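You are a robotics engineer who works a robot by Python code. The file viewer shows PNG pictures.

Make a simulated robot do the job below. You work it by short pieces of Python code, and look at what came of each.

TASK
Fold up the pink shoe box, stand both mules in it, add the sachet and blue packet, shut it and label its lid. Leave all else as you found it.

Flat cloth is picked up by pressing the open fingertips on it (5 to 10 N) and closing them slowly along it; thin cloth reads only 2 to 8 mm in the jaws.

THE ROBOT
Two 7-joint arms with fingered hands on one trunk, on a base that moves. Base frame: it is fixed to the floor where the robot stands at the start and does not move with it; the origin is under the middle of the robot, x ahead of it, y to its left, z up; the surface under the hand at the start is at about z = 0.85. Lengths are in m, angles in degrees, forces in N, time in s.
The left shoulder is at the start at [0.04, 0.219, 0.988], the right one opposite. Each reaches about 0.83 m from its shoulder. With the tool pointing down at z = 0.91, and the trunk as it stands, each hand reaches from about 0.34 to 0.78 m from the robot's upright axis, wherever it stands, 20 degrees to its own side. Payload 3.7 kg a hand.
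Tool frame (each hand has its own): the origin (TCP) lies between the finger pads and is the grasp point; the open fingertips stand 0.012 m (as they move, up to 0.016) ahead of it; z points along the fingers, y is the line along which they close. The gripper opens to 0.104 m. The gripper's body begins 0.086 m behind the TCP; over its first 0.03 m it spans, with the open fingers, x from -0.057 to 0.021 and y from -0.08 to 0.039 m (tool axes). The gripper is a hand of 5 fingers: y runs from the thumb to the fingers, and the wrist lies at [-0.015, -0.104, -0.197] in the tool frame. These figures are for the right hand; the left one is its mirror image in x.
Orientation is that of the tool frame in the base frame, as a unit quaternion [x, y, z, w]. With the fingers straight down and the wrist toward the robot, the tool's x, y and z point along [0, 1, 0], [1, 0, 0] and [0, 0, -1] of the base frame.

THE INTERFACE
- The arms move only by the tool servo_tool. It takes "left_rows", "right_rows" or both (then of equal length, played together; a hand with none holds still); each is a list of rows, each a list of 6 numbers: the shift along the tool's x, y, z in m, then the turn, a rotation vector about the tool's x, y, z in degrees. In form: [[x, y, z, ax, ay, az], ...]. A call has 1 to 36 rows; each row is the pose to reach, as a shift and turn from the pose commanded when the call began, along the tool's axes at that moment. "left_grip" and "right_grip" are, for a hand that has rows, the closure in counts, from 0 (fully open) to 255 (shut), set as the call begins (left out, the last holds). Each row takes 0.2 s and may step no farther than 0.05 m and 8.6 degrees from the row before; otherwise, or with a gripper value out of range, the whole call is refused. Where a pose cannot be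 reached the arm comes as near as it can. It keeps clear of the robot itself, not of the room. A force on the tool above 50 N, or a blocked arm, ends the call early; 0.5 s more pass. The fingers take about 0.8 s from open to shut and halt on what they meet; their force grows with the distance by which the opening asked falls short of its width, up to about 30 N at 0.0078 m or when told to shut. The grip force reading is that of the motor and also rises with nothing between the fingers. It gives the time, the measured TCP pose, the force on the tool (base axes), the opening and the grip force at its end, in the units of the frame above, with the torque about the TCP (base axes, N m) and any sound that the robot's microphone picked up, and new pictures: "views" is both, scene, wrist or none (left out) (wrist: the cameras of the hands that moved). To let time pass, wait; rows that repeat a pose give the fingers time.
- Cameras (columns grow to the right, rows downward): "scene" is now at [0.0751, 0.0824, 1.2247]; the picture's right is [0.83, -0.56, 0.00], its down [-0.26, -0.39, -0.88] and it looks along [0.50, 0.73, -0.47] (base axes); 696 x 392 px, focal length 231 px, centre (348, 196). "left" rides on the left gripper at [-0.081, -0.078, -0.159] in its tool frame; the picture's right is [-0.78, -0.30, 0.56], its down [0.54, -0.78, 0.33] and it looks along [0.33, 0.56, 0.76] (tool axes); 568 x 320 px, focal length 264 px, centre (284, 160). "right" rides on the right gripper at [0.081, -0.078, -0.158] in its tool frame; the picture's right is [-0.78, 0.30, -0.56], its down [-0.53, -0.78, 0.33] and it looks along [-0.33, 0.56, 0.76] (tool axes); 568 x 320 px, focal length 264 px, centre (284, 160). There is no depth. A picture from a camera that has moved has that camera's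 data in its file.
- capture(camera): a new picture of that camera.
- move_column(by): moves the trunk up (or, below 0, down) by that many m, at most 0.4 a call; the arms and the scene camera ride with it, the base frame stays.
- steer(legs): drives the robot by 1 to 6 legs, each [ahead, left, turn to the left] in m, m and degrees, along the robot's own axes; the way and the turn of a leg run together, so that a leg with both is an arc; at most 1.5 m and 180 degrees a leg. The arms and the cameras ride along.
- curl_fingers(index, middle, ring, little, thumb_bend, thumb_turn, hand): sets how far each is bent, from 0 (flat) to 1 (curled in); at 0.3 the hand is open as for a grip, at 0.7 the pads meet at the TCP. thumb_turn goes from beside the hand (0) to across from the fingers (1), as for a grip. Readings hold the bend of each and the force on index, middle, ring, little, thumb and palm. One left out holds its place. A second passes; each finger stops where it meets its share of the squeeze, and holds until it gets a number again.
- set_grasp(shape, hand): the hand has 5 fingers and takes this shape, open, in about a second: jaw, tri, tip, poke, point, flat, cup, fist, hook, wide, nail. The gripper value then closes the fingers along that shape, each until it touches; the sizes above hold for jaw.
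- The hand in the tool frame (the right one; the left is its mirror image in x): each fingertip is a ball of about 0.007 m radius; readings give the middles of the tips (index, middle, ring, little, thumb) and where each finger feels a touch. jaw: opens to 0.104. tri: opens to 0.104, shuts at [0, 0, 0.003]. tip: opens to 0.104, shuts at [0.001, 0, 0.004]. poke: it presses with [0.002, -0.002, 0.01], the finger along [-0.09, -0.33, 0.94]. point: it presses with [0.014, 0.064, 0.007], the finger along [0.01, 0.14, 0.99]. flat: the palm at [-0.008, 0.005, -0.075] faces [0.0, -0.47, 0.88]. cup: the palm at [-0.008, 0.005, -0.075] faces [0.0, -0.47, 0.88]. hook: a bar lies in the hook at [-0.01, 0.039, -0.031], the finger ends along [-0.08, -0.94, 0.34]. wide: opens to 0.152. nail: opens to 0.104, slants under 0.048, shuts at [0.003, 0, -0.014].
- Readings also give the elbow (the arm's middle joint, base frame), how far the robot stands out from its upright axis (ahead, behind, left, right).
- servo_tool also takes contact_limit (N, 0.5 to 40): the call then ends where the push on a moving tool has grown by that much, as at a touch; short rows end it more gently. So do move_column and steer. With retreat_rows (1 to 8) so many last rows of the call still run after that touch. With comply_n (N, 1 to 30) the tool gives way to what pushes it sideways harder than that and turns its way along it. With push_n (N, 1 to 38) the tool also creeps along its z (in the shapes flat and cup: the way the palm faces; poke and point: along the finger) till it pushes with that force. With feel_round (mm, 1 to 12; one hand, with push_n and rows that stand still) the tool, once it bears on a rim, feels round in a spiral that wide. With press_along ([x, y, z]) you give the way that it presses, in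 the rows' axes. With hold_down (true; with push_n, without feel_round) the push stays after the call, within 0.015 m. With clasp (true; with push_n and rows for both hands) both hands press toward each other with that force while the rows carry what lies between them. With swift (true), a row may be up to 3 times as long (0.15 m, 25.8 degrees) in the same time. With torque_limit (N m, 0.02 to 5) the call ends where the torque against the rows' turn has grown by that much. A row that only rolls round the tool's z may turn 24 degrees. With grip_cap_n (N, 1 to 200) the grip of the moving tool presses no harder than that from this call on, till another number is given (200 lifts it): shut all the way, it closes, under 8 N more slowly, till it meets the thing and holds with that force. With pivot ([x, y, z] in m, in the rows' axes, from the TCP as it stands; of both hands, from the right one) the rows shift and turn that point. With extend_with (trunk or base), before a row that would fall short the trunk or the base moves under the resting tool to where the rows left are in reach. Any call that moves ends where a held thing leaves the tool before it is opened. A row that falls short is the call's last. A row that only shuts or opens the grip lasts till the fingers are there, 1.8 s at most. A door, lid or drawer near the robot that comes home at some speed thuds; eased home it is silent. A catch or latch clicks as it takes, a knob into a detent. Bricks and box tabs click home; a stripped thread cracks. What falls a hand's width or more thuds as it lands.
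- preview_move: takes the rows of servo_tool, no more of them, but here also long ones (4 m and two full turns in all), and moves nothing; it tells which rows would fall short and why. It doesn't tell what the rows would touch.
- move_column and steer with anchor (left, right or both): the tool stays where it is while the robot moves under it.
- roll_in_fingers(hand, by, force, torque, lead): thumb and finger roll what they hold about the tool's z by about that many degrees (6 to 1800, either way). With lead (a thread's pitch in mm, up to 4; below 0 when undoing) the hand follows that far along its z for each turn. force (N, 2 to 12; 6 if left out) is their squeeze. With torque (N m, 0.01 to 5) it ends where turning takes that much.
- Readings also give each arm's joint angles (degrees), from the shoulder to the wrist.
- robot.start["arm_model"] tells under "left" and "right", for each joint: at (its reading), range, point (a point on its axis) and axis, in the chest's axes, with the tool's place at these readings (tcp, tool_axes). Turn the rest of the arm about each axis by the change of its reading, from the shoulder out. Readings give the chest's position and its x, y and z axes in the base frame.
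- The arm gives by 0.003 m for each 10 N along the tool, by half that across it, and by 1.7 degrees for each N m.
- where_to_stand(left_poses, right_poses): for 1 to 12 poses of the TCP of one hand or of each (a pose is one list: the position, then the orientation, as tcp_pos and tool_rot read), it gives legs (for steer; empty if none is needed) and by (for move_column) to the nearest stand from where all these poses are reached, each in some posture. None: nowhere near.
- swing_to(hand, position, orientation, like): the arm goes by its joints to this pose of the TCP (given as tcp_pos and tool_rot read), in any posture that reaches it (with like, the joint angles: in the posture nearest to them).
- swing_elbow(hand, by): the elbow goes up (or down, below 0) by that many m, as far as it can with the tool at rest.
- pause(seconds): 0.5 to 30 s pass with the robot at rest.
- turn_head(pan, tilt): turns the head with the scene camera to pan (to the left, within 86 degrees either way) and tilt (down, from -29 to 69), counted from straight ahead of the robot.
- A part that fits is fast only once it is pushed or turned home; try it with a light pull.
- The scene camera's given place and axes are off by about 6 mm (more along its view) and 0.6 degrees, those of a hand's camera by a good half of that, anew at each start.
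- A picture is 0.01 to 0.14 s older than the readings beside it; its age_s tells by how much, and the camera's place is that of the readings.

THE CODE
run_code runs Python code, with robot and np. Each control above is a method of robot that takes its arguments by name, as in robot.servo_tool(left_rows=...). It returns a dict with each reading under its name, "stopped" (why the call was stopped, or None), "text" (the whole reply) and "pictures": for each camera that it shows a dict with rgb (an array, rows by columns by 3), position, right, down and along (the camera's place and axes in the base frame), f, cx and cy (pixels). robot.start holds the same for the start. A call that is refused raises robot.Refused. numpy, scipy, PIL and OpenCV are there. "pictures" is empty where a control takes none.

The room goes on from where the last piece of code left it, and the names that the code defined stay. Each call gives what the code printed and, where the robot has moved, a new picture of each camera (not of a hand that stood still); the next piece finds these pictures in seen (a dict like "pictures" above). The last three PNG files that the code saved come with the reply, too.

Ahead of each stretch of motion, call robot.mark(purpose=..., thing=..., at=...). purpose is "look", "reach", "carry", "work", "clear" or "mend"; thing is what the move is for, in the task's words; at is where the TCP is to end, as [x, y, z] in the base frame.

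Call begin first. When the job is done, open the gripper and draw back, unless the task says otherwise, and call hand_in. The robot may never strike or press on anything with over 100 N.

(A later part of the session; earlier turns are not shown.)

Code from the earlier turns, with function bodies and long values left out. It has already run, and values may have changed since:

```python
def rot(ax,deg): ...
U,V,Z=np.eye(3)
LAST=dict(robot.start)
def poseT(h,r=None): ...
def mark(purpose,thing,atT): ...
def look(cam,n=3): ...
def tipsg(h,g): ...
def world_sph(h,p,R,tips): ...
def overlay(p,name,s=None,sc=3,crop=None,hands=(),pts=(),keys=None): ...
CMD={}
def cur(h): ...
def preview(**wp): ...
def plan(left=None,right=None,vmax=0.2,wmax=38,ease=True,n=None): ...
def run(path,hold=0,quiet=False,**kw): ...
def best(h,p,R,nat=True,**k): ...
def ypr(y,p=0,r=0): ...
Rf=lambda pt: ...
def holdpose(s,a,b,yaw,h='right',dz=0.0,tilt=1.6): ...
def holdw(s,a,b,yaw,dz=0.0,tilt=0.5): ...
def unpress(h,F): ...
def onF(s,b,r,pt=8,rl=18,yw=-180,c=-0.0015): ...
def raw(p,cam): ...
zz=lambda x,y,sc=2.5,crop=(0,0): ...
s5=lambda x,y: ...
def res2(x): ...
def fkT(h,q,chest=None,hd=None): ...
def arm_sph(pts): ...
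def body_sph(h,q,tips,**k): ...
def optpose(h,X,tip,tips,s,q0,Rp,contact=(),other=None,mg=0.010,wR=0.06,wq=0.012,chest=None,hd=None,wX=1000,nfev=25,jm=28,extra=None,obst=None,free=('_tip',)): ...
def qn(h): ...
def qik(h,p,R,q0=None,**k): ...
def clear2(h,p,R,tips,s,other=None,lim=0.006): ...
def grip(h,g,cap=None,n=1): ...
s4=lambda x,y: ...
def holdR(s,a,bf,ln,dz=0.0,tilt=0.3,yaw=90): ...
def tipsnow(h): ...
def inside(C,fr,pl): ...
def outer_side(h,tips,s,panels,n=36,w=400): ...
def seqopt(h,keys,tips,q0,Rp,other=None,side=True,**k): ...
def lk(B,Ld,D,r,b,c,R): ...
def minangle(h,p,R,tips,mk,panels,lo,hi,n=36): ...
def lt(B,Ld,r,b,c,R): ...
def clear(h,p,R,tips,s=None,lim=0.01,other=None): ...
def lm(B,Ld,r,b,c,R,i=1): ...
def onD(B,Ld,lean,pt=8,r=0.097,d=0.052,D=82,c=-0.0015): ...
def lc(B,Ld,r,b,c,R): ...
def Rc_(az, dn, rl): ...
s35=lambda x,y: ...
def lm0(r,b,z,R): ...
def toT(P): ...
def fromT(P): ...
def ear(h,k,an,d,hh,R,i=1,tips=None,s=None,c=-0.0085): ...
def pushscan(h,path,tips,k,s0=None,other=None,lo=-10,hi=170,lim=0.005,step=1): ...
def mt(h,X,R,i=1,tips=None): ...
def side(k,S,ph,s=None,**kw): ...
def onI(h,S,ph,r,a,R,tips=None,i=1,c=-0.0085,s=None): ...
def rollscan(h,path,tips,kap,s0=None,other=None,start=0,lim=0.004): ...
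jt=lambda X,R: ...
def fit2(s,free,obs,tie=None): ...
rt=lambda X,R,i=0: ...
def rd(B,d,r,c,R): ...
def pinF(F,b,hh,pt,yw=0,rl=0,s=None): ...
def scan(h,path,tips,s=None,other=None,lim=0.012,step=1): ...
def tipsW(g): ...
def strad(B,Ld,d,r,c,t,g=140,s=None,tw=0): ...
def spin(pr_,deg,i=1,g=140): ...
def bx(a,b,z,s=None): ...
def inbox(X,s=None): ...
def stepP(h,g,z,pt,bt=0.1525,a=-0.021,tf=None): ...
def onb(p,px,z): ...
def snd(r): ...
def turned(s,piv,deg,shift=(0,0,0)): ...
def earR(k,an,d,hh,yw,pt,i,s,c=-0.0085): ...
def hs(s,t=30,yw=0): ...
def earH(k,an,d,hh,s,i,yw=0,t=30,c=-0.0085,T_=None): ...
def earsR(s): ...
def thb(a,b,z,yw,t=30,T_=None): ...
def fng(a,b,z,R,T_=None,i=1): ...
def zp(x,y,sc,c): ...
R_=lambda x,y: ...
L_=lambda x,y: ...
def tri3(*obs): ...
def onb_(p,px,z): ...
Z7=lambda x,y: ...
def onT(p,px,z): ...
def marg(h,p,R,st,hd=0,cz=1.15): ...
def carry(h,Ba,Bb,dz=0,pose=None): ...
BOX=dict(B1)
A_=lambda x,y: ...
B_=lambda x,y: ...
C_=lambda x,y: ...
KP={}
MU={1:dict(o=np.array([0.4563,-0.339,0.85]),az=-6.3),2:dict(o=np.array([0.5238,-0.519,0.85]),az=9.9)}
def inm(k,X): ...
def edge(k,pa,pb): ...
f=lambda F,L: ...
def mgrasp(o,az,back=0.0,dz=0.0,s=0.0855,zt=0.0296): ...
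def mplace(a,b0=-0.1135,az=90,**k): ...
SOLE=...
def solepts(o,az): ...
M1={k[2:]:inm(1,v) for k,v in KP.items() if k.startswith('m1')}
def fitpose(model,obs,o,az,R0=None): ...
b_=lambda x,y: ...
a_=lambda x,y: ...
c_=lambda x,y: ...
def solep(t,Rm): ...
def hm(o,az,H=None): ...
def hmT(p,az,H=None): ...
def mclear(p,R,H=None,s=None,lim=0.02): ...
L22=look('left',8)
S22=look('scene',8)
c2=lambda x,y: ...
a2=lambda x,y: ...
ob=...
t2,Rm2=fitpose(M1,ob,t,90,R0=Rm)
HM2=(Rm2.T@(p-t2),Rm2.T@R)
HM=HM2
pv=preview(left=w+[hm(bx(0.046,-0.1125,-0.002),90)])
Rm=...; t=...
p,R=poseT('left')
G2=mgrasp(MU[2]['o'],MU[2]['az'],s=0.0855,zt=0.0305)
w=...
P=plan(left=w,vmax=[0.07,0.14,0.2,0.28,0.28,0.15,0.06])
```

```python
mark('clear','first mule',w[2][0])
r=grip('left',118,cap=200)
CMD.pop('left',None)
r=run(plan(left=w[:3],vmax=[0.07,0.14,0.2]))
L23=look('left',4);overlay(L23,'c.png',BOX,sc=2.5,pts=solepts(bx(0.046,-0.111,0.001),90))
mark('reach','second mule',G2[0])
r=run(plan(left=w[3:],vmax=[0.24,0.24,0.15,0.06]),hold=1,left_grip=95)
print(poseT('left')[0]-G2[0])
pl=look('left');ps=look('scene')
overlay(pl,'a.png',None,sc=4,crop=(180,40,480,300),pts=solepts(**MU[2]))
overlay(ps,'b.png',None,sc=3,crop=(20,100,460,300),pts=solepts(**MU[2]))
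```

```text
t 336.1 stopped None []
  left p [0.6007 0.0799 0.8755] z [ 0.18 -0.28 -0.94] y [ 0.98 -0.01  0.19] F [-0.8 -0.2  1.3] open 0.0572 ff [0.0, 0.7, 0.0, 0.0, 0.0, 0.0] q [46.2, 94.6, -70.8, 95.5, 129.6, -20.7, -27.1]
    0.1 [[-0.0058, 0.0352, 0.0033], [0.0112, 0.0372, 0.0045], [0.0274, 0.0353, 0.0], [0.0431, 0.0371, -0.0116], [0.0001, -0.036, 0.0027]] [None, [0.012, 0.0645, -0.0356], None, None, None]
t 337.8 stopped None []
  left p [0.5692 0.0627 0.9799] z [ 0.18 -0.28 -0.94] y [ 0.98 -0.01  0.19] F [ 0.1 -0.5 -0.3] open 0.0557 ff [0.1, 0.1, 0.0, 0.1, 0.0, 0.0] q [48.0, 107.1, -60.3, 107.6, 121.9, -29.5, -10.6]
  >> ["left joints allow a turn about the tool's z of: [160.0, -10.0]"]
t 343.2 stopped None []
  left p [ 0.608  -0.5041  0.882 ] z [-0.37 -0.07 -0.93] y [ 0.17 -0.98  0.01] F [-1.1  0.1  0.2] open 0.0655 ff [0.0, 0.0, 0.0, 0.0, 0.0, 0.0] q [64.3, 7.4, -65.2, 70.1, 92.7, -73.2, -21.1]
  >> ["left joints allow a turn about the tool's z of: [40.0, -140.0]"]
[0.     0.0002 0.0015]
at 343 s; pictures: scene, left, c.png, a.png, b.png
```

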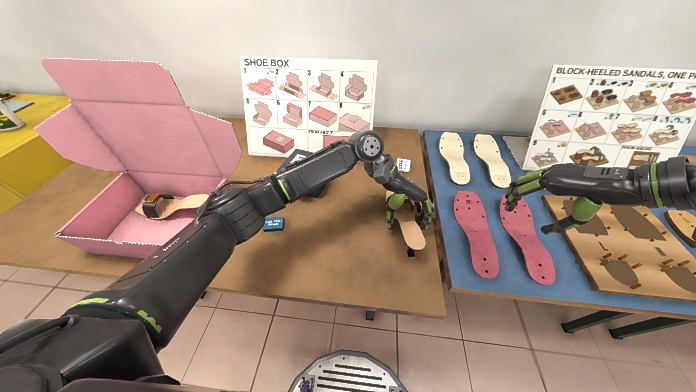

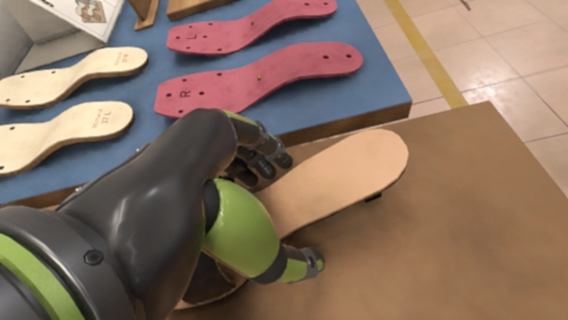

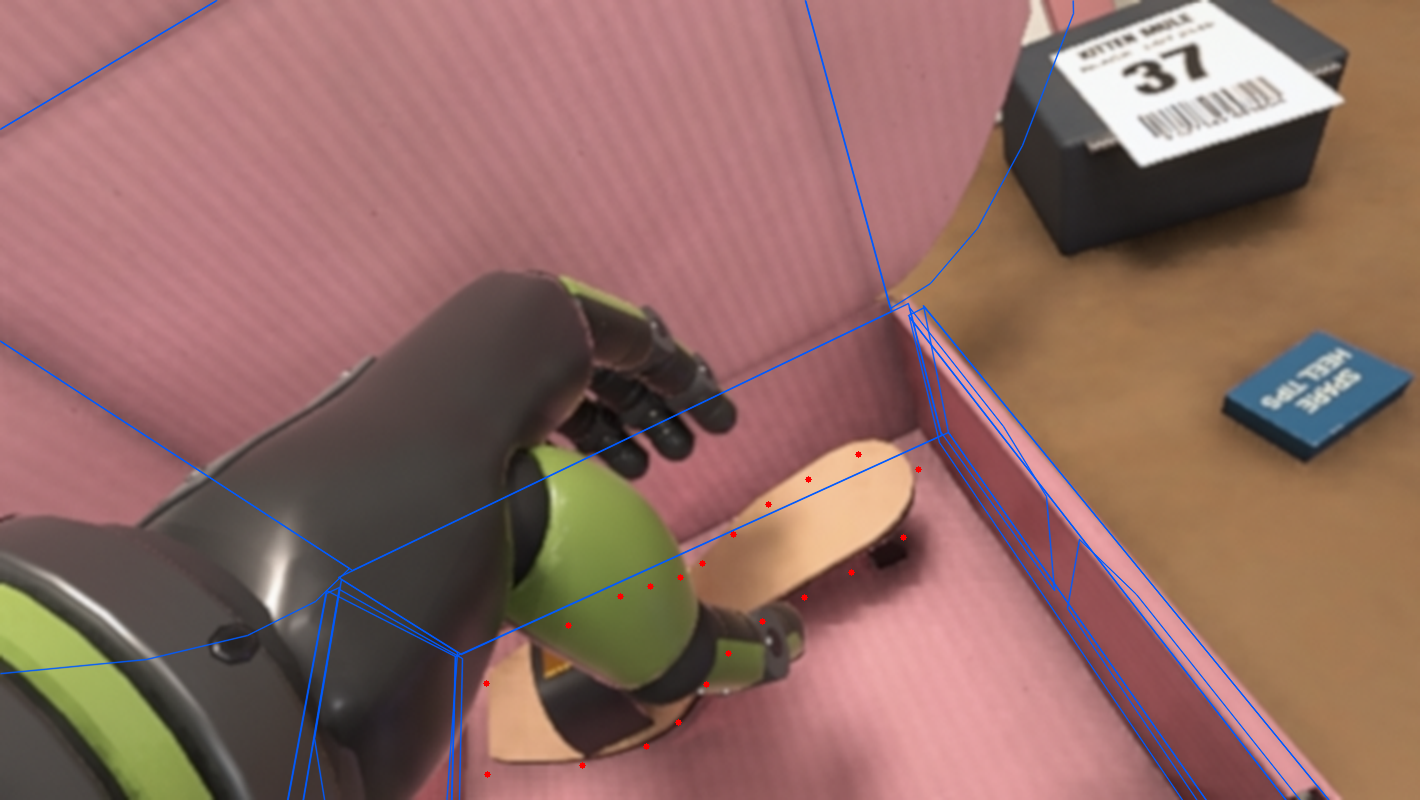

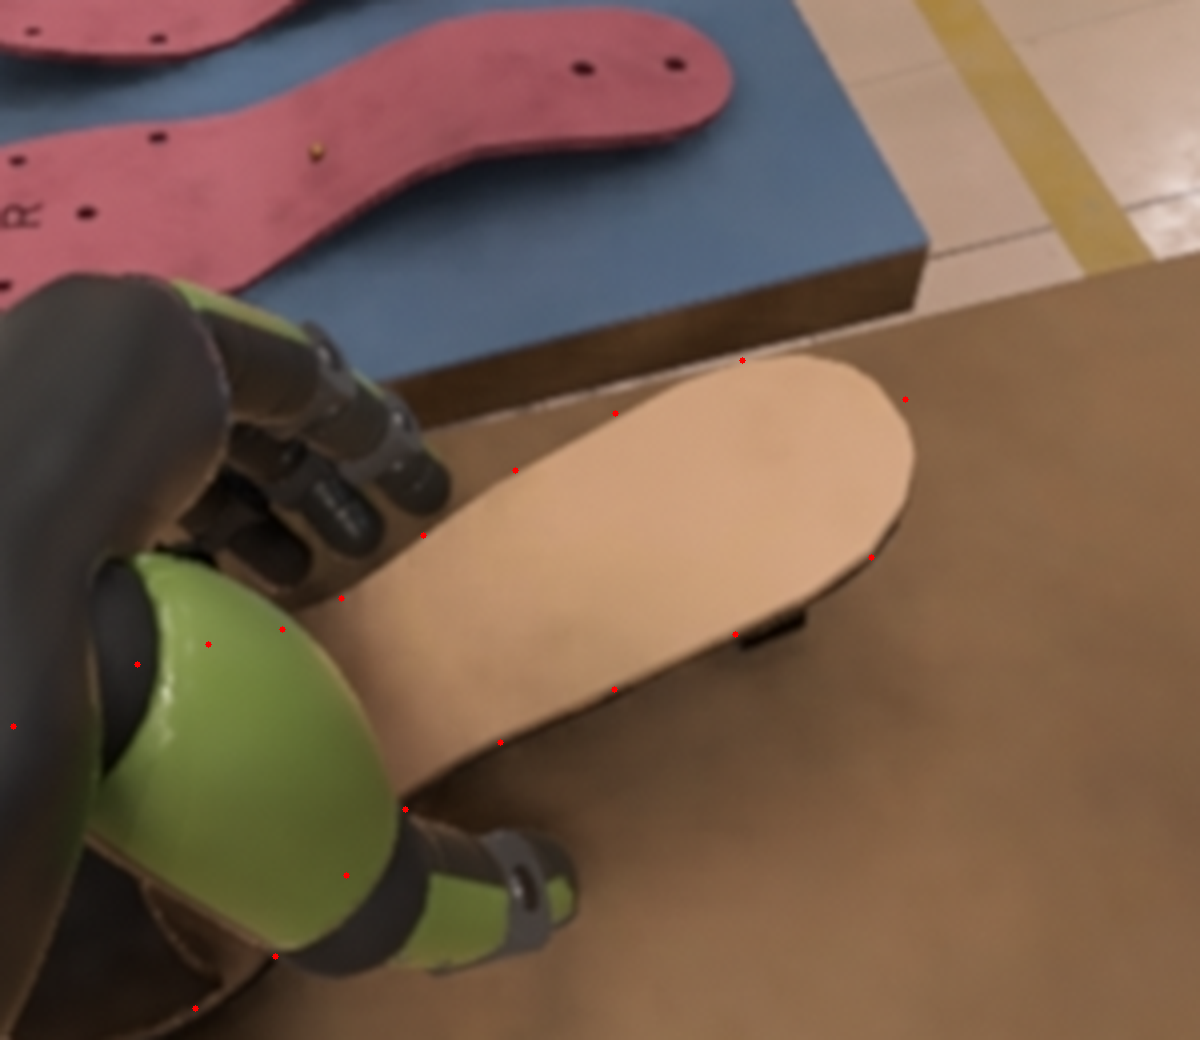

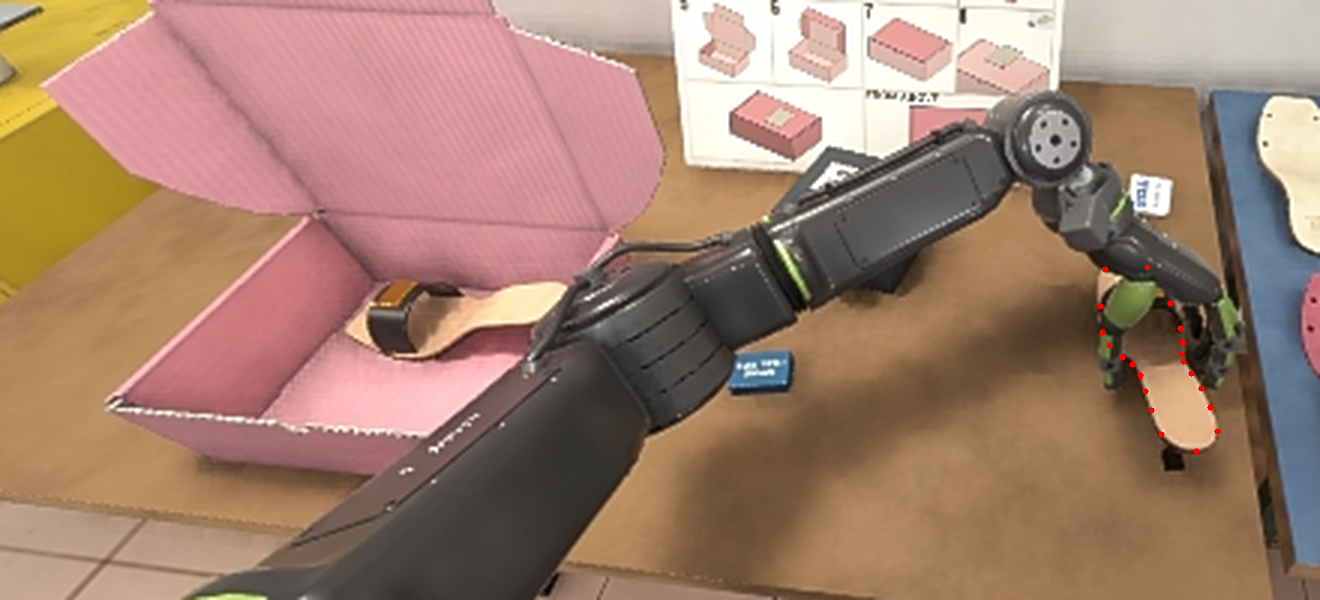

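```python
r=grip('left',255,cap=14,n=1)
mark('carry','second mule',mplace(-0.032)[0])
p,R=cur('left')
r=run(plan(left=[(p+[0,0,0.002],R),(p+[0,0,0.03],R)],vmax=[0.005,0.06]),left_grip=255,grip_cap_n=14)
print(LAST['left_fingertips'],LAST['left_touch'],LAST['left_finger_force'])
pl=look('left');ps=look('scene');pr=look('right')
o1=MU[2]['o']+[0,0.0,0.03]
overlay(pl,'a.png',None,sc=4,crop=(180,40,480,300))
overlay(ps,'b.png',None,sc=10,crop=(360,160,460,270))
overlay(pr,'c.png',None,sc=6,crop=(100,0,335,140))
```

```text
t 344.7 stopped None []
  left p [ 0.6079 -0.5041  0.8817] z [-0.37 -0.07 -0.93] y [ 0.17 -0.98  0.01] F [ 0.7 -0.1  0.5] open 0.0373 ff [1.8, 0.9, 0.0, 0.0, 2.9, 0.1] q [64.3, 7.4, -65.2, 70.1, 92.7, -73.2, -21.1]
    14.1 [[-0.0062, 0.0218, 0.0037], [0.0107, 0.0262, 0.0031], [0.028, 0.0326, 0.0004], [0.0432, 0.0222, -0.0122], [0.0001, -0.0293, 0.0029]] [[-0.0061, 0.0184, 0.0001], [0.0132, 0.0194, 0.0016], None, None, [0.0001, -0.0233, 0.0]]
t 346.3 stopped None []
  left p [ 0.6064 -0.5034  0.9109] z [-0.37 -0.07 -0.93] y [ 0.17 -0.99  0.  ] F [ 0.7  0.6 -0.7] open 0.0268 ff [8.1, 3.0, 1.6, 0.0, 11.8, 0.0] q [66.8, 7.5, -64.0, 71.9, 93.4, -75.5, -18.1]
  >> ['left_touch: [[-0.0077, 0.021, -0.0121], [0.014, 0.019, -0.0044], [0.0289, 0.0217, -0.0008], -, [0.0001, -0.021, -0.0181]]', "left joints allow a turn about the tool's z of: [50.0, -140.0]"]
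[[-0.0046, 0.0155, 0.0031], [0.0119, 0.0172, 0.0035], [0.0275, 0.0277, 0.0011], [0.0418, 0.0137, -0.0117], [-0.0001, -0.0172, 0.0007]] [[-0.0077, 0.021, -0.0121], [0.014, 0.019, -0.0044], [0.0289, 0.0217, -0.0008], None, [0.0001, -0.021, -0.0181]] 14.0
at 346 s; pictures: scene, left, a.png, b.png, c.png
```

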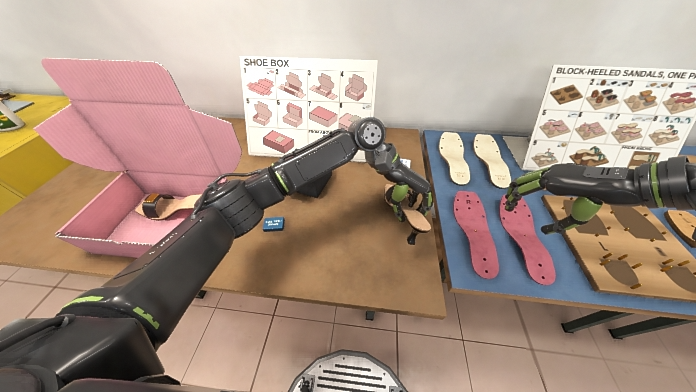

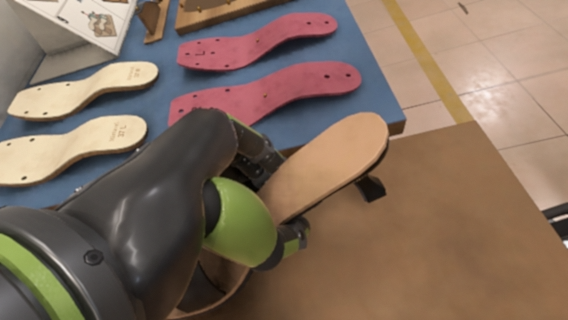

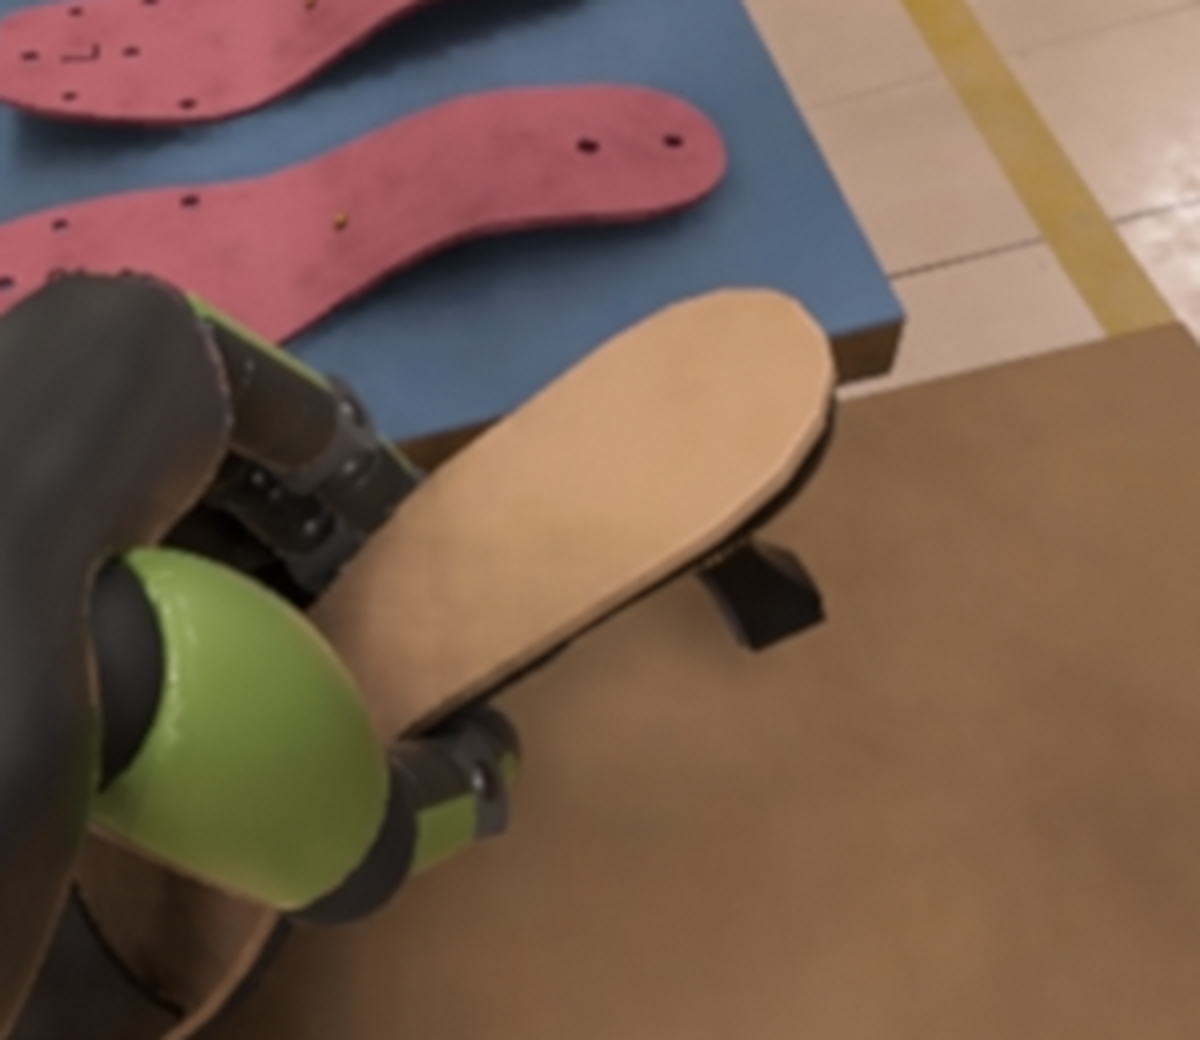

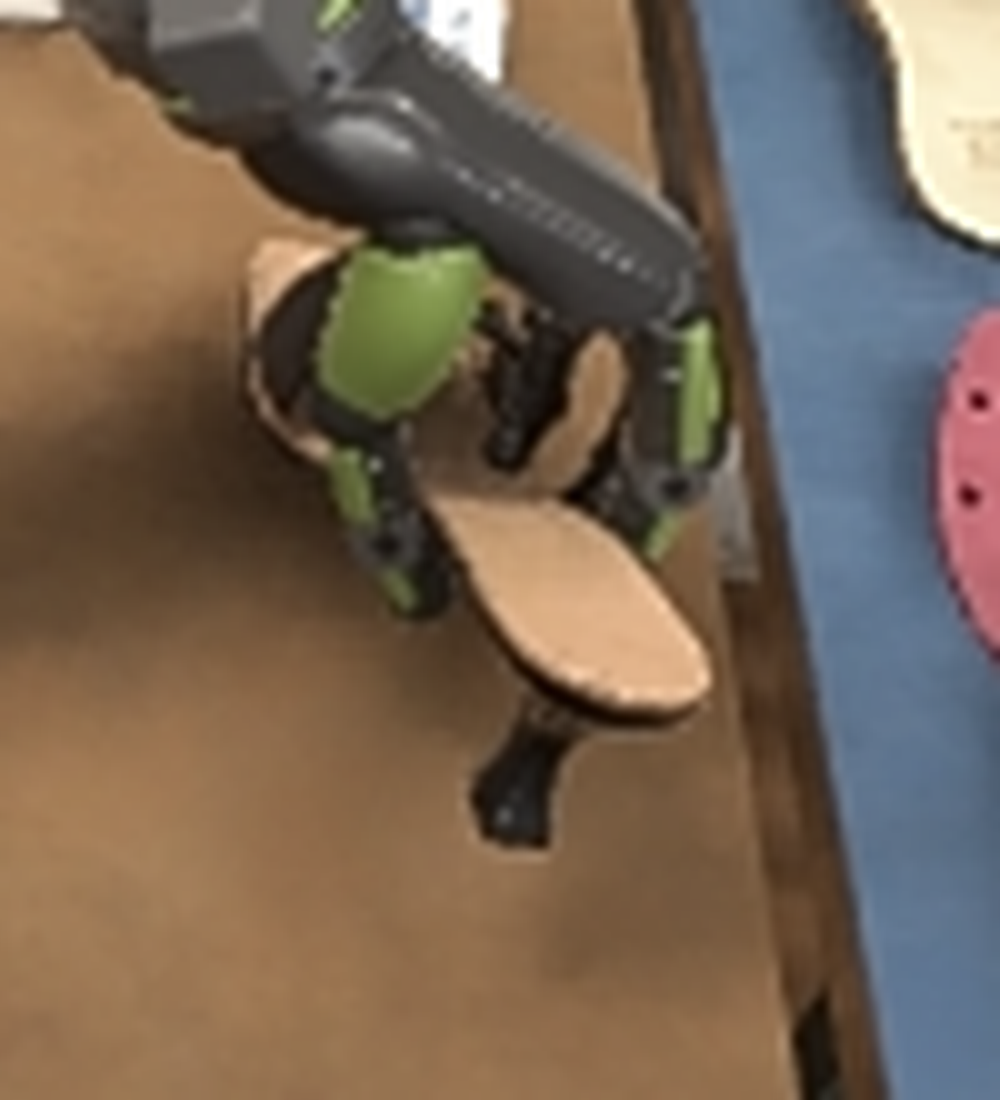

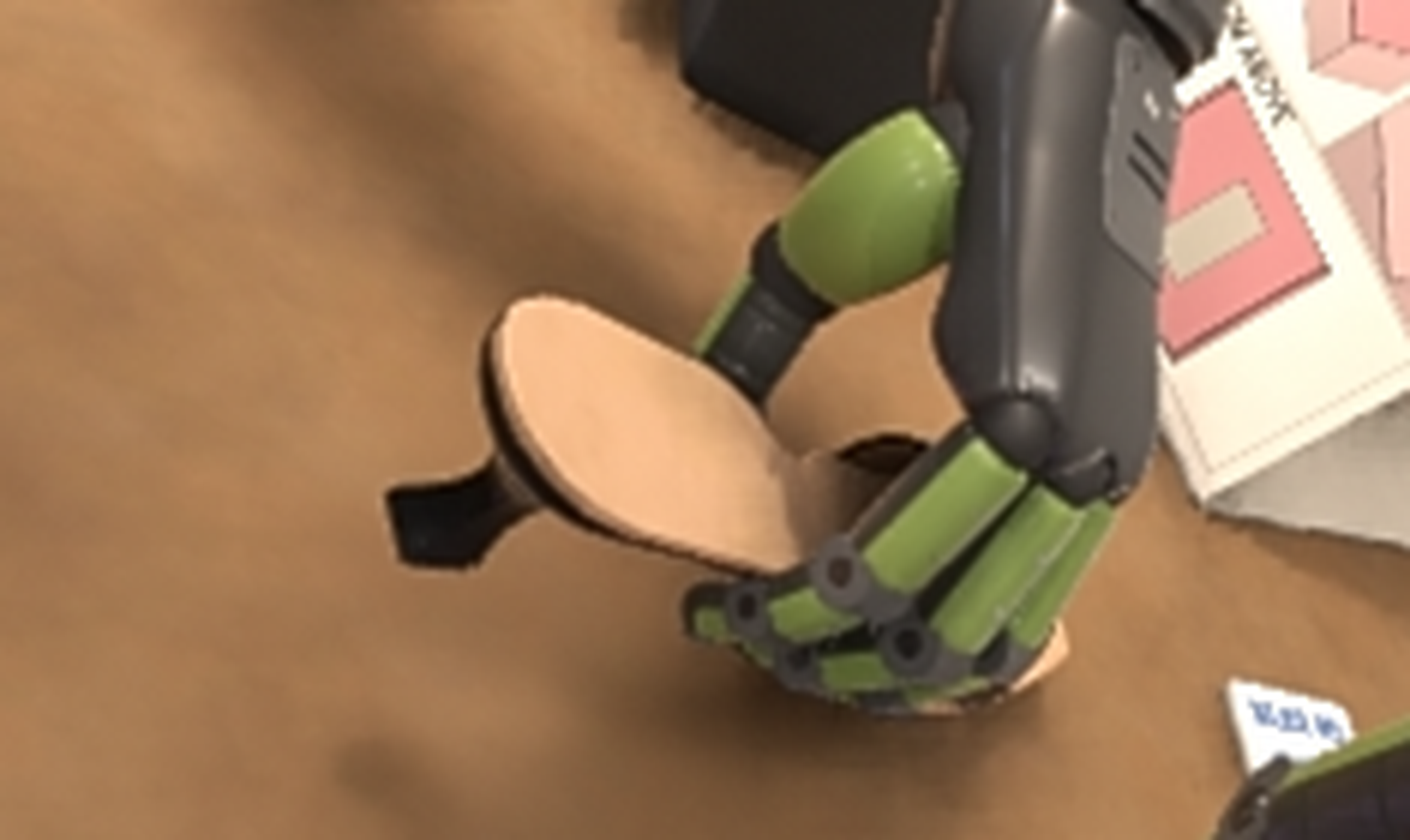

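```python
M2={k[2:]:inm(2,v) for k,v in KP.items() if k.startswith('m2')}
M2['heelBL']=np.array([0.014,0.0075,0.001]);M2['heelBR']=np.array([0.014,-0.0075,0.001]);M2['heelFL']=np.array([0.0275,0.0075,0.001]);M2['heelFR']=np.array([0.0275,-0.0075,0.001])
print({k:v.round(3) for k,v in M2.items()})
b_=lambda x,y:(pr,zp(x,y,6,(100,0)));a_=lambda x,y:(ps,zp(x,y,10,(360,160)));c_=lambda x,y:(pl,zp(x,y,4,(180,40)))
ob=[('toeR',b_(1070,652)),('strapRL',b_(835,457)),('heelBL',b_(385,490)),('heelBR',b_(400,563)),('back',b_(492,345)),('toeL',a_(252,243)),('heelBL',a_(485,842)),('heelBR',a_(548,850)),('back',a_(672,708)),('heelBL',c_(826,615)),('heelFL',c_(755,650)),('strapRL',c_(185,1015))]
t,Rm=fitpose(M2,ob,o1,MU[2]['az'])
p,R=poseT('left');HM=(Rm.T@(p-t),Rm.T@R);print('hand in mule',HM[0].round(4),HM[1].round(2))
overlay(pl,'a.png',None,sc=4,crop=(180,40,480,300),pts=solep(t,Rm))
overlay(ps,'b.png',BOX,sc=7,crop=(40,140,250,280))
overlay(L23,'c.png',None,sc=4,crop=(160,100,568,320))
```

```text
{'toeL': array([0.228, 0.024, 0.011]), 'toeR': array([ 0.226, -0.018,  0.013]), 'bkRL': array([0.155, 0.015, 0.05 ]), 'bkRR': array([ 0.155, -0.015,  0.049]), 'strapRL': array([0.147, 0.034, 0.01 ]), 'strapRR': array([ 0.146, -0.034,  0.011]), 'back': array([-0.   ,  0.003,  0.067]), 'heelBL': array([0.014, 0.008, 0.001]), 'heelBR': array([ 0.014, -0.008,  0.001]), 'heelFL': array([0.028, 0.008, 0.001]), 'heelFR': array([ 0.028, -0.008,  0.001])}
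res [-0.3  0.4 -0.2 -0.2 -3.   0.8 -2.5  0.4  0.6 -0.   1.5 -0.5  0.5  0.3  0.5  0.3 -1.9 -2.   0.3  0.2  0.  -0.7 -5.1  1. ]
o [ 0.5246 -0.5083  0.9075] yaw,pitch(toe down+),roll [ 8.9 10.5 13.3]
hand in mule [ 0.0796 -0.0034  0.0196] [[ 0.98  0.02 -0.2 ]
 [-0.03 -0.97 -0.23]
 [-0.2   0.23 -0.95]]
at 346 s; pictures: a.png, b.png, c.png
```

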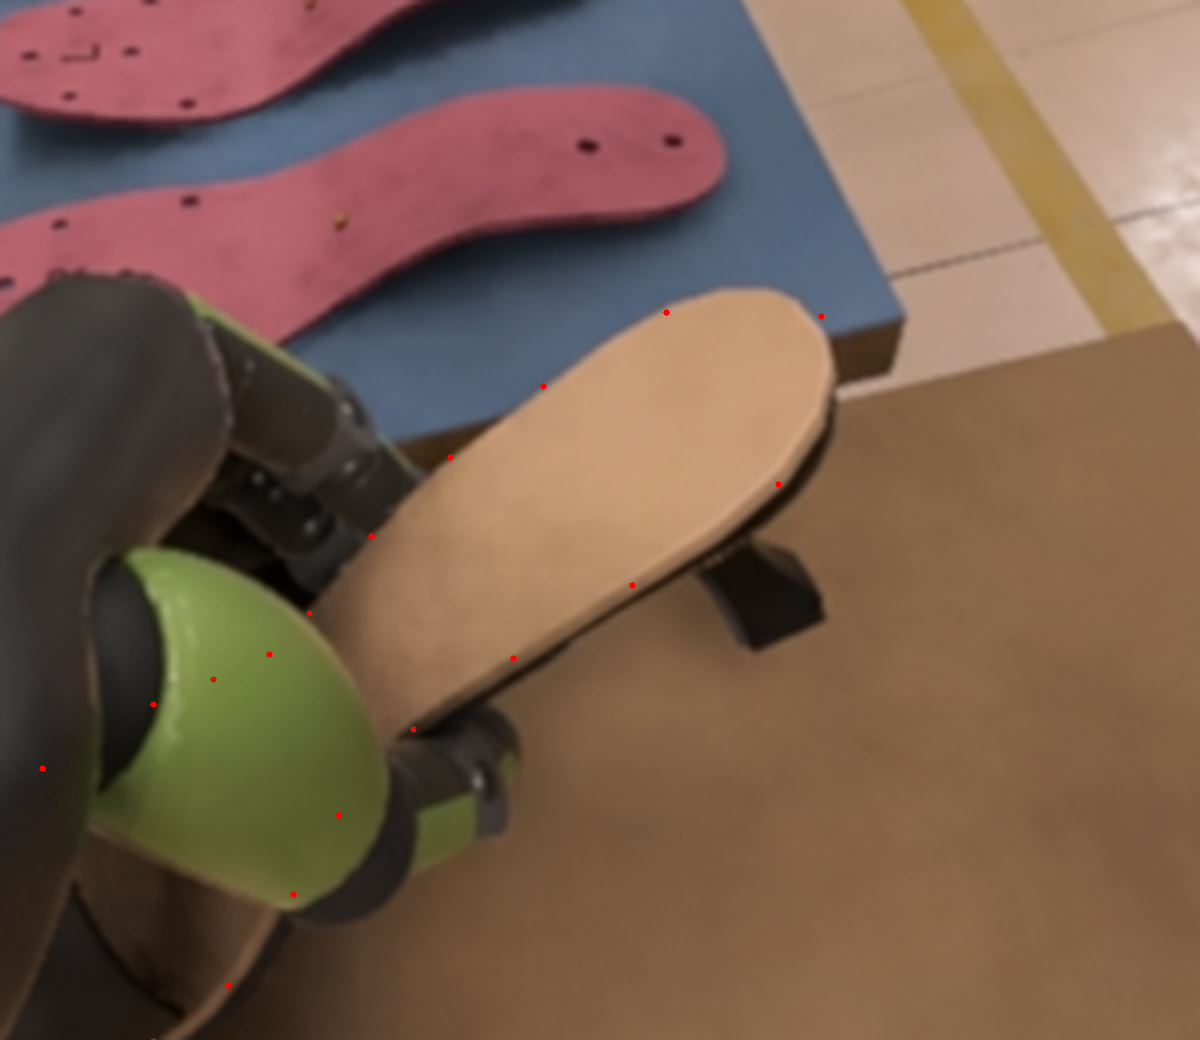

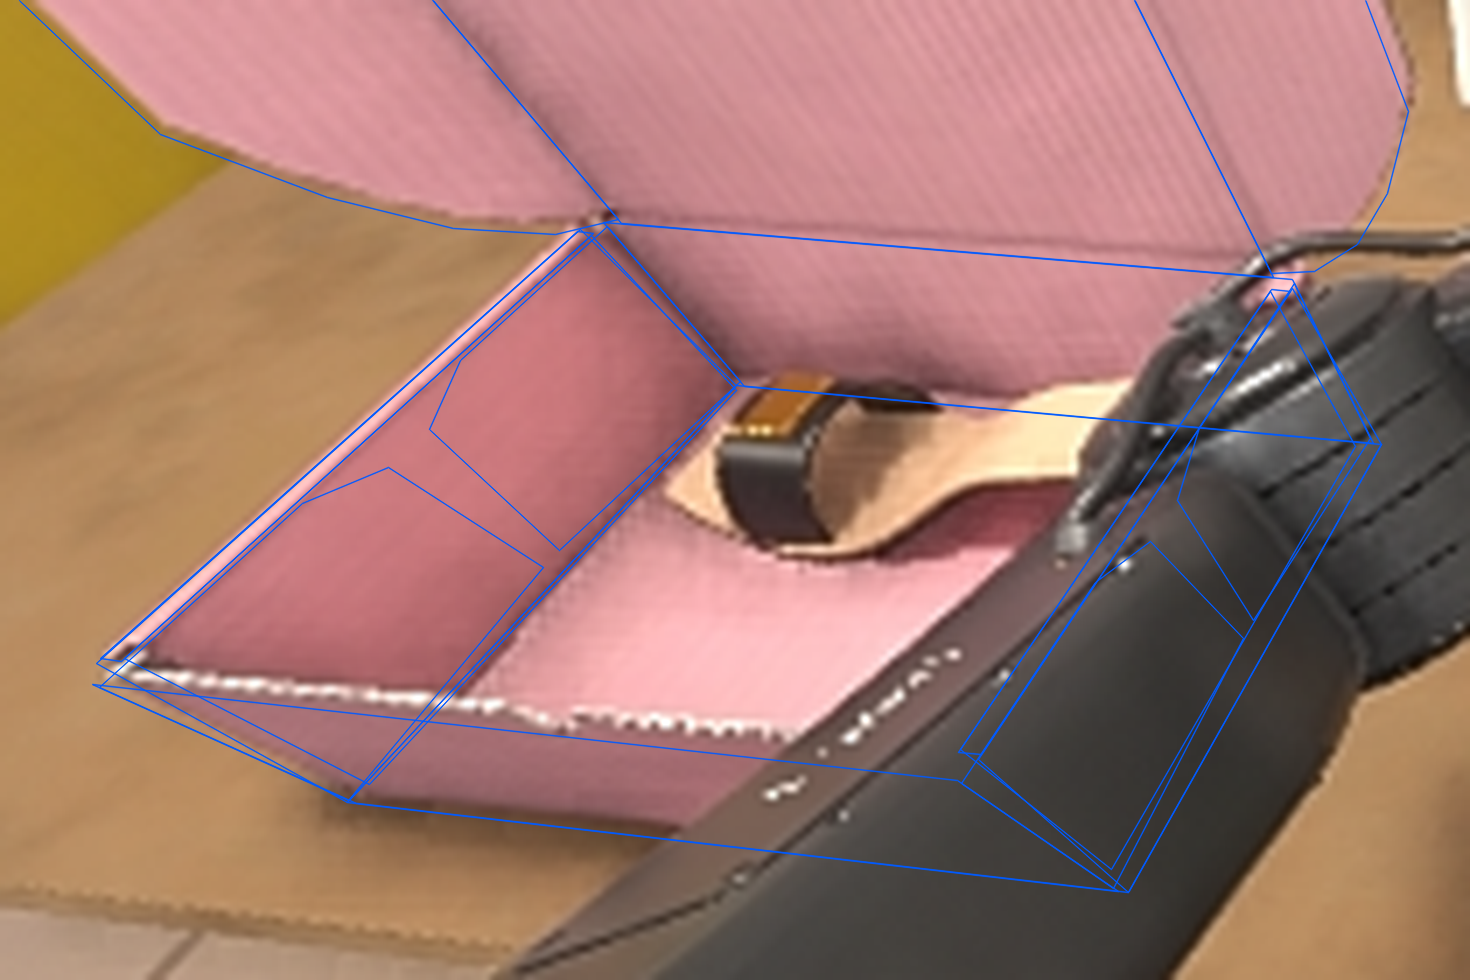

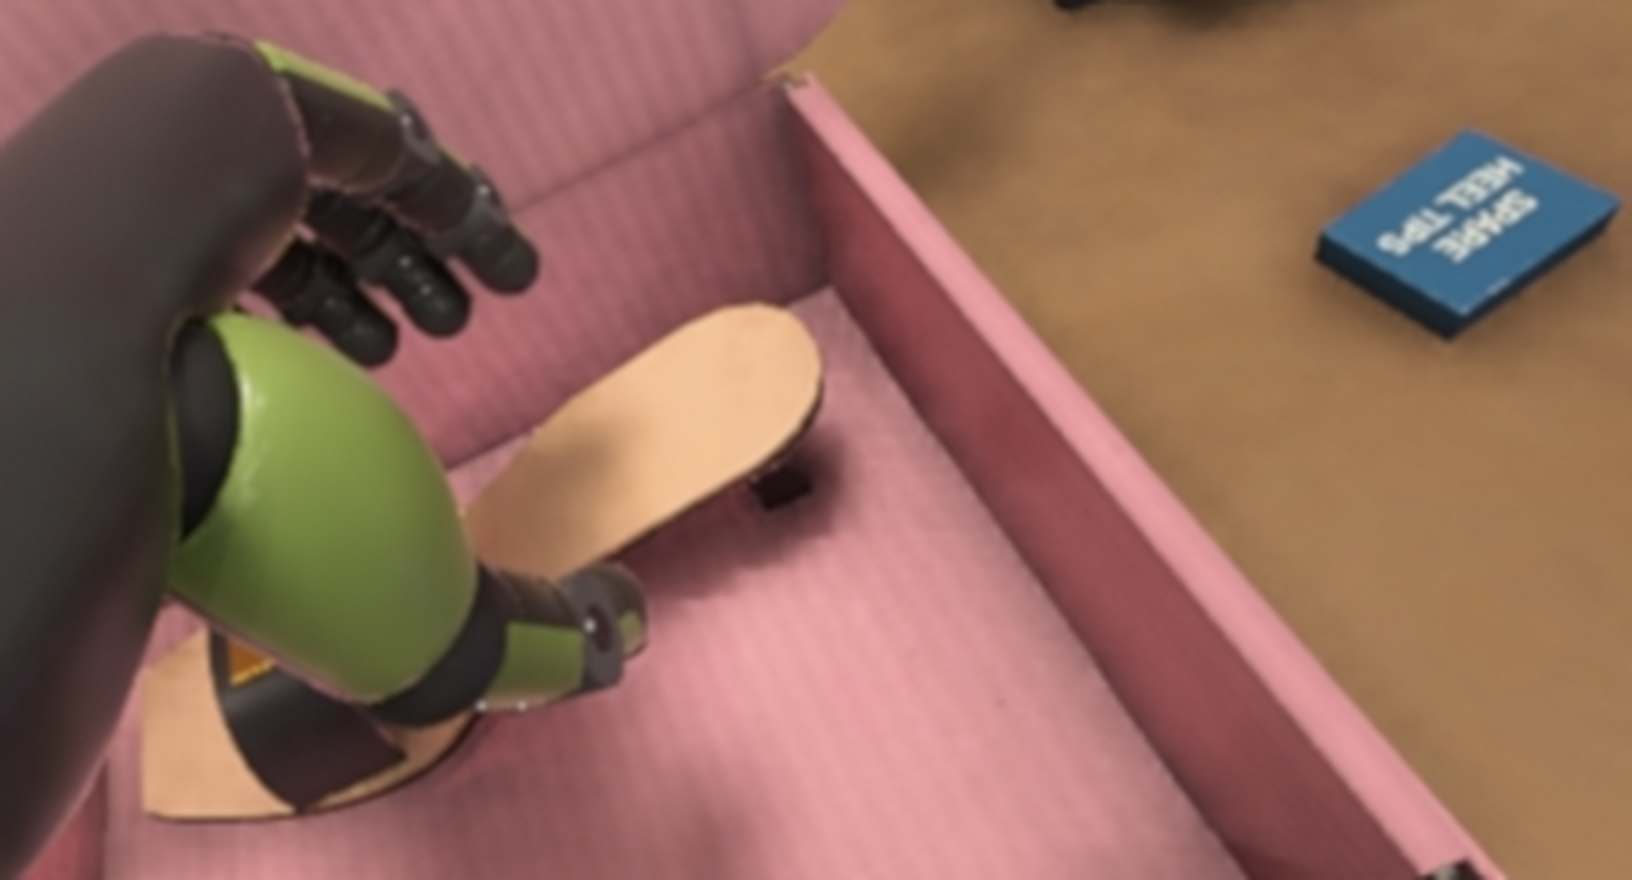

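```python
a3=lambda x,y:(ps,zp(x,y,7,(40,140)));c3=lambda x,y:(L23,zp(x,y,4,(160,100)))
ob=[(*a3(120,672),'F',(0.088,0.139)),(*a3(780,738),'F',(0.088,-0.139,0.088,0.139)),(*a3(355,793),'base',(-0.0965,0.1425)),(*a3(680,824),'base',(-0.0965,0.14,-0.0965,-0.14)),
    (*a3(1200,250),'B',(0.088,-0.139,0.088,0.139)),(*a3(640,216),'B',(0.088,-0.139,0.088,0.139)),
    (*c3(830,287),'base',(0.095,-0.1335,0.0015)),(*c3(1245,878),'base',(0.095,-0.1335,-0.095,-0.1335)),(*c3(450,472),'base',(0.095,-0.1335,0.095,0.1335)),(*c3(105,850),'base',(0.095,0.1335,-0.095,0.1335)),
    (*c3(520,212),'B',(0.088,-0.139,0.088,0.139))]
BOX=fit2(BOX,['u','v','yaw','F','B'],ob)
M1['strapFL']=np.array([0.179,0.034,0.01])
t1,R1m=fitpose(M1,[('toeL',c3(145,812)),('toeR',c3(143,675)),('strapRL',c3(403,757)),('strapFL',c3(298,808)),('heelBL',c3(812,492)),('heelFL',c3(765,510)),('toeL',a3(665,493)),('strapRL',a3(835,540)),('strapRR',a3(945,408))],bx(0.046,-0.111,0.001),90)
print('mule1 in box',inbox(t1),inbox(t1+R1m@[0.15,0,0]))
MB1=(t1,R1m)
```

```text
{'u': 0.5583, 'v': 0.1101, 'yaw': 1.2476, 'F': 86.6791, 'B': 87.0817} res [-1.2  0.1 -1.1  0.7  0.2  0.1  1.1  0.7  0.3 -0.  -0.4  0.1  0.7 -0.8]
res [-0.3 -0.2 -0.5 -0.  -0.1  0.2 -1.3  0.2 -0.1 -0.9  1.   0.2  1.6  0.7  0.9  1.1  0.3  1.1]
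o [0.6052 0.0018 0.8528] yaw,pitch(toe down+),roll [90.2  1.6 -0.4]
mule1 in box [ 0.0445 -0.1093  0.0003] [ 0.0474  0.0406 -0.0038]
at 346 s; pictures: none, as the robot has not moved
```

```python
def hm2(a,dz,b0=-0.111,rl=5):
    Rm=rot(Z,90+BOX['yaw'])@rot(U,rl);c=bx(a,b0,dz+0.034*np.sin(np.radians(abs(rl)))*0.5)+Z*0.02;o=c-Rm@[0,0,0.02]
    return (o+Rm@HM[0],Rm@HM[1])
def dense(t,Rm):
    X=[]
    for s in np.arange(0.005,0.226,0.005):
        w_=np.interp(s,SOLE[:,0],SOLE[:,1]);z=np.interp(s,SOLE[:,0],SOLE[:,2])
        X+=[[s,f*w_,z-0.002] for f in(-1,-.5,0,.5,1)]
        if 0.143<s<0.182: X+=[[s,0.035*np.cos(th),0.009+0.041*np.sin(th)] for th in np.linspace(0,np.pi,13)]
    return t+np.array(X)@Rm.T
D1=dense(bx(0.0455,-0.110,0.001),rot(Z,90.2))
def dclear(h,p,R,tips,D,lim=0.012):
    S,N=world_sph(h,p,R,tips);d=np.linalg.norm(S[:,None,:3]-D[None],axis=-1).min(1)-S[:,3];o={}
    for n,x in zip(N,d):
        if x<lim:o[n]=min(o.get(n,99),round(x*1000))
    return o
for rl in (0,5,8):
  for a in (-0.034,):
    for dz in (0.06,0.03,0.001):
        p,R=hm2(a,dz,rl=rl);print(rl,a,dz,best('left',p,R)[0],mclear(p,R),clear('left',p,R,tipsg('left',124),BOX,0.012),dclear('left',p,R,tipsg('left',124),D1))
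w=[hmT((0.575,-0.46,0.978),20),hmT((0.515,-0.2,0.998),62),hm2(-0.03,0.108)]
preview(left=w+[hm2(-0.034,0.001)])
P=plan(left=w,vmax=[0.14,0.2,0.18],wmax=34)
for i,(p,R) in enumerate(P['left']): print(i,p.round(3),mclear(p,R),clear('left',p,R,LAST['left_fingertips'],BOX,0.02))
```

```text
0 -0.034 0.06 30 ({'IL': 19}, np.float64(0.913), np.float64(0.559)) {} {}
0 -0.034 0.03 32 ({'IL': 19}, np.float64(0.883), np.float64(0.559)) {'thumb>F': 6} {}
0 -0.034 0.001 34 ({'base': 0, 'IL': 19}, np.float64(0.854), np.float64(0.559)) {'thumb_tip>base': 2, 'thumb>F': 4, 'palm>F': 7, 'wrist>F': 9, 'thumb_tip>table': 6} {'idx': 12, 'idx_tip': 11, 'mid_tip': 11}
5 -0.034 0.06 32 ({'IL': 19}, np.float64(0.912), np.float64(0.558)) {} {}
5 -0.034 0.03 33 ({'IL': 19}, np.float64(0.882), np.float64(0.558)) {'thumb>F': 9} {}
5 -0.034 0.001 34 ({'base': -1, 'IL': 19}, np.float64(0.853), np.float64(0.558)) {'thumb_tip>base': 6, 'thumb>F': 8, 'thumb_tip>table': 10} {'idx': 9, 'idx_tip': 10, 'mid': 11, 'mid_tip': 10, 'ring_tip': 11}
8 -0.034 0.06 33 ({'IL': 19}, np.float64(0.911), np.float64(0.558)) {} {}
8 -0.034 0.03 34 ({'IL': 19}, np.float64(0.881), np.float64(0.558)) {'thumb>F': 12} {}
8 -0.034 0.001 35 ({'base': -1, 'IL': 19}, np.float64(0.852), np.float64(0.558)) {'mid_tip>base': 12, 'thumb_tip>base': 9, 'thumb>F': 10} {'idx': 7, 'idx_tip': 10, 'mid': 9, 'mid_tip': 10, 'ring_tip': 10}
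every row is in reach
left fingertips at the last pose, as now bent (base frame): [[0.463, 0.297, 0.874], [0.457, 0.311, 0.871], [0.459, 0.331, 0.872], [0.438, 0.339, 0.878], [0.431, 0.286, 0.87]]
0 [ 0.602 -0.5    0.926] ({}, np.float64(0.885), np.float64(0.746)) {}
1 [ 0.591 -0.488  0.952] ({}, np.float64(0.921), np.float64(0.736)) {}
2 [ 0.581 -0.472  0.971] ({}, np.float64(0.949), np.float64(0.726)) {}
3 [ 0.571 -0.452  0.98 ] ({}, np.float64(0.96), np.float64(0.715)) {}
4 [ 0.561 -0.425  0.985] ({}, np.float64(0.965), np.float64(0.699)) {}
5 [ 0.549 -0.389  0.989] ({}, np.float64(0.97), np.float64(0.681)) {}
6 [ 0.538 -0.348  0.993] ({}, np.float64(0.973), np.float64(0.662)) {}
7 [ 0.528 -0.304  0.995] ({}, np.float64(0.976), np.float64(0.643)) {}
8 [ 0.52  -0.26   0.997] ({}, np.float64(0.977), np.float64(0.625)) {}
9 [ 0.516 -0.219  0.998] ({}, np.float64(0.978), np.float64(0.609)) {}
10 [ 0.515 -0.182  0.998] ({}, np.float64(0.978), np.float64(0.598)) {}
11 [ 0.515 -0.146  0.998] ({}, np.float64(0.978), np.float64(0.59)) {}
12 [ 0.516 -0.11   0.997] ({}, np.float64(0.977), np.float64(0.582)) {}
13 [ 0.516 -0.075  0.995] ({}, np.float64(0.975), np.float64(0.574)) {}
14 [ 0.518 -0.04   0.993] ({}, np.float64(0.973), np.float64(0.567)) {}
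15 [ 0.521 -0.005  0.991] ({}, np.float64(0.97), np.float64(0.563)) {}
16 [0.524 0.029 0.987] ({}, np.float64(0.966), np.float64(0.561)) {}
17 [0.53  0.063 0.983] ({}, np.float64(0.962), np.float64(0.562)) {}
18 [0.532 0.078 0.981] ({}, np.float64(0.96), np.float64(0.562)) {}
at 346 s; pictures: scene
```

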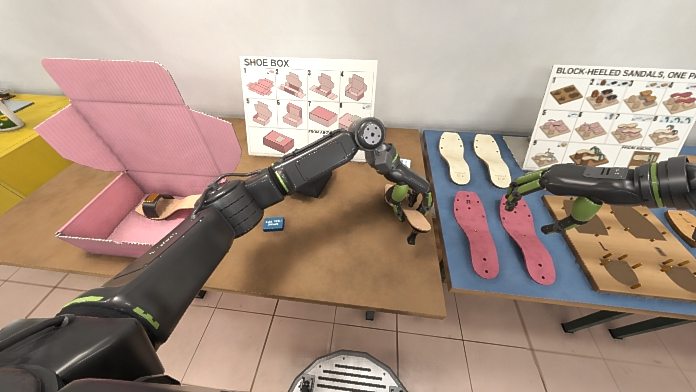

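```python
w=[hmT((0.575,-0.46,0.978),20),hmT((0.515,-0.2,0.998),62),hm2(-0.03,0.108,rl=4)]
r=run(plan(left=w,vmax=[0.14,0.2,0.18],wmax=34),left_grip=255,grip_cap_n=14)
print(LAST['left_fingertips'],LAST['left_touch'])
pl=look('left');ps=look('scene')
p,R=poseT('left');Rm=R@HM[1].T;t=p-Rm@HM[0]
overlay(pl,'a.png',BOX,sc=2.5,pts=solep(t,Rm)+solep(bx(0.0455,-0.110,0.001),rot(Z,90.2)))
overlay(ps,'b.png',BOX,sc=5,crop=(20,100,280,300),pts=solep(t,Rm))
```

```text
t 351.0 stopped None []
  left p [0.532  0.0786 0.9785] z [ 0.17 -0.2  -0.96] y [0.99 0.04 0.17] F [-0.8  0.2 -1.5] open 0.0251 ff [8.0, 3.0, 2.3, 0.0, 12.2, 0.0] q [51.7, 114.5, -66.0, 113.9, 115.3, -27.0, -5.0]
  >> ['left_touch: [[-0.0076, 0.0208, -0.0126], [0.0142, 0.0189, -0.0043], [0.0294, 0.0219, -0.0014], -, [0.0012, -0.0216, -0.0178]]', "left joints allow a turn about the tool's z of: [170.0, 0.0]"]
[[-0.0046, 0.0155, 0.0031], [0.0113, 0.0172, 0.0014], [0.0276, 0.0272, 0.0001], [0.0425, 0.0155, -0.0112], [0.0, -0.0175, 0.0011]] [[-0.0076, 0.0208, -0.0126], [0.0142, 0.0189, -0.0043], [0.0294, 0.0219, -0.0014], None, [0.0012, -0.0216, -0.0178]]
at 351 s; pictures: scene, left, a.png, b.png
```

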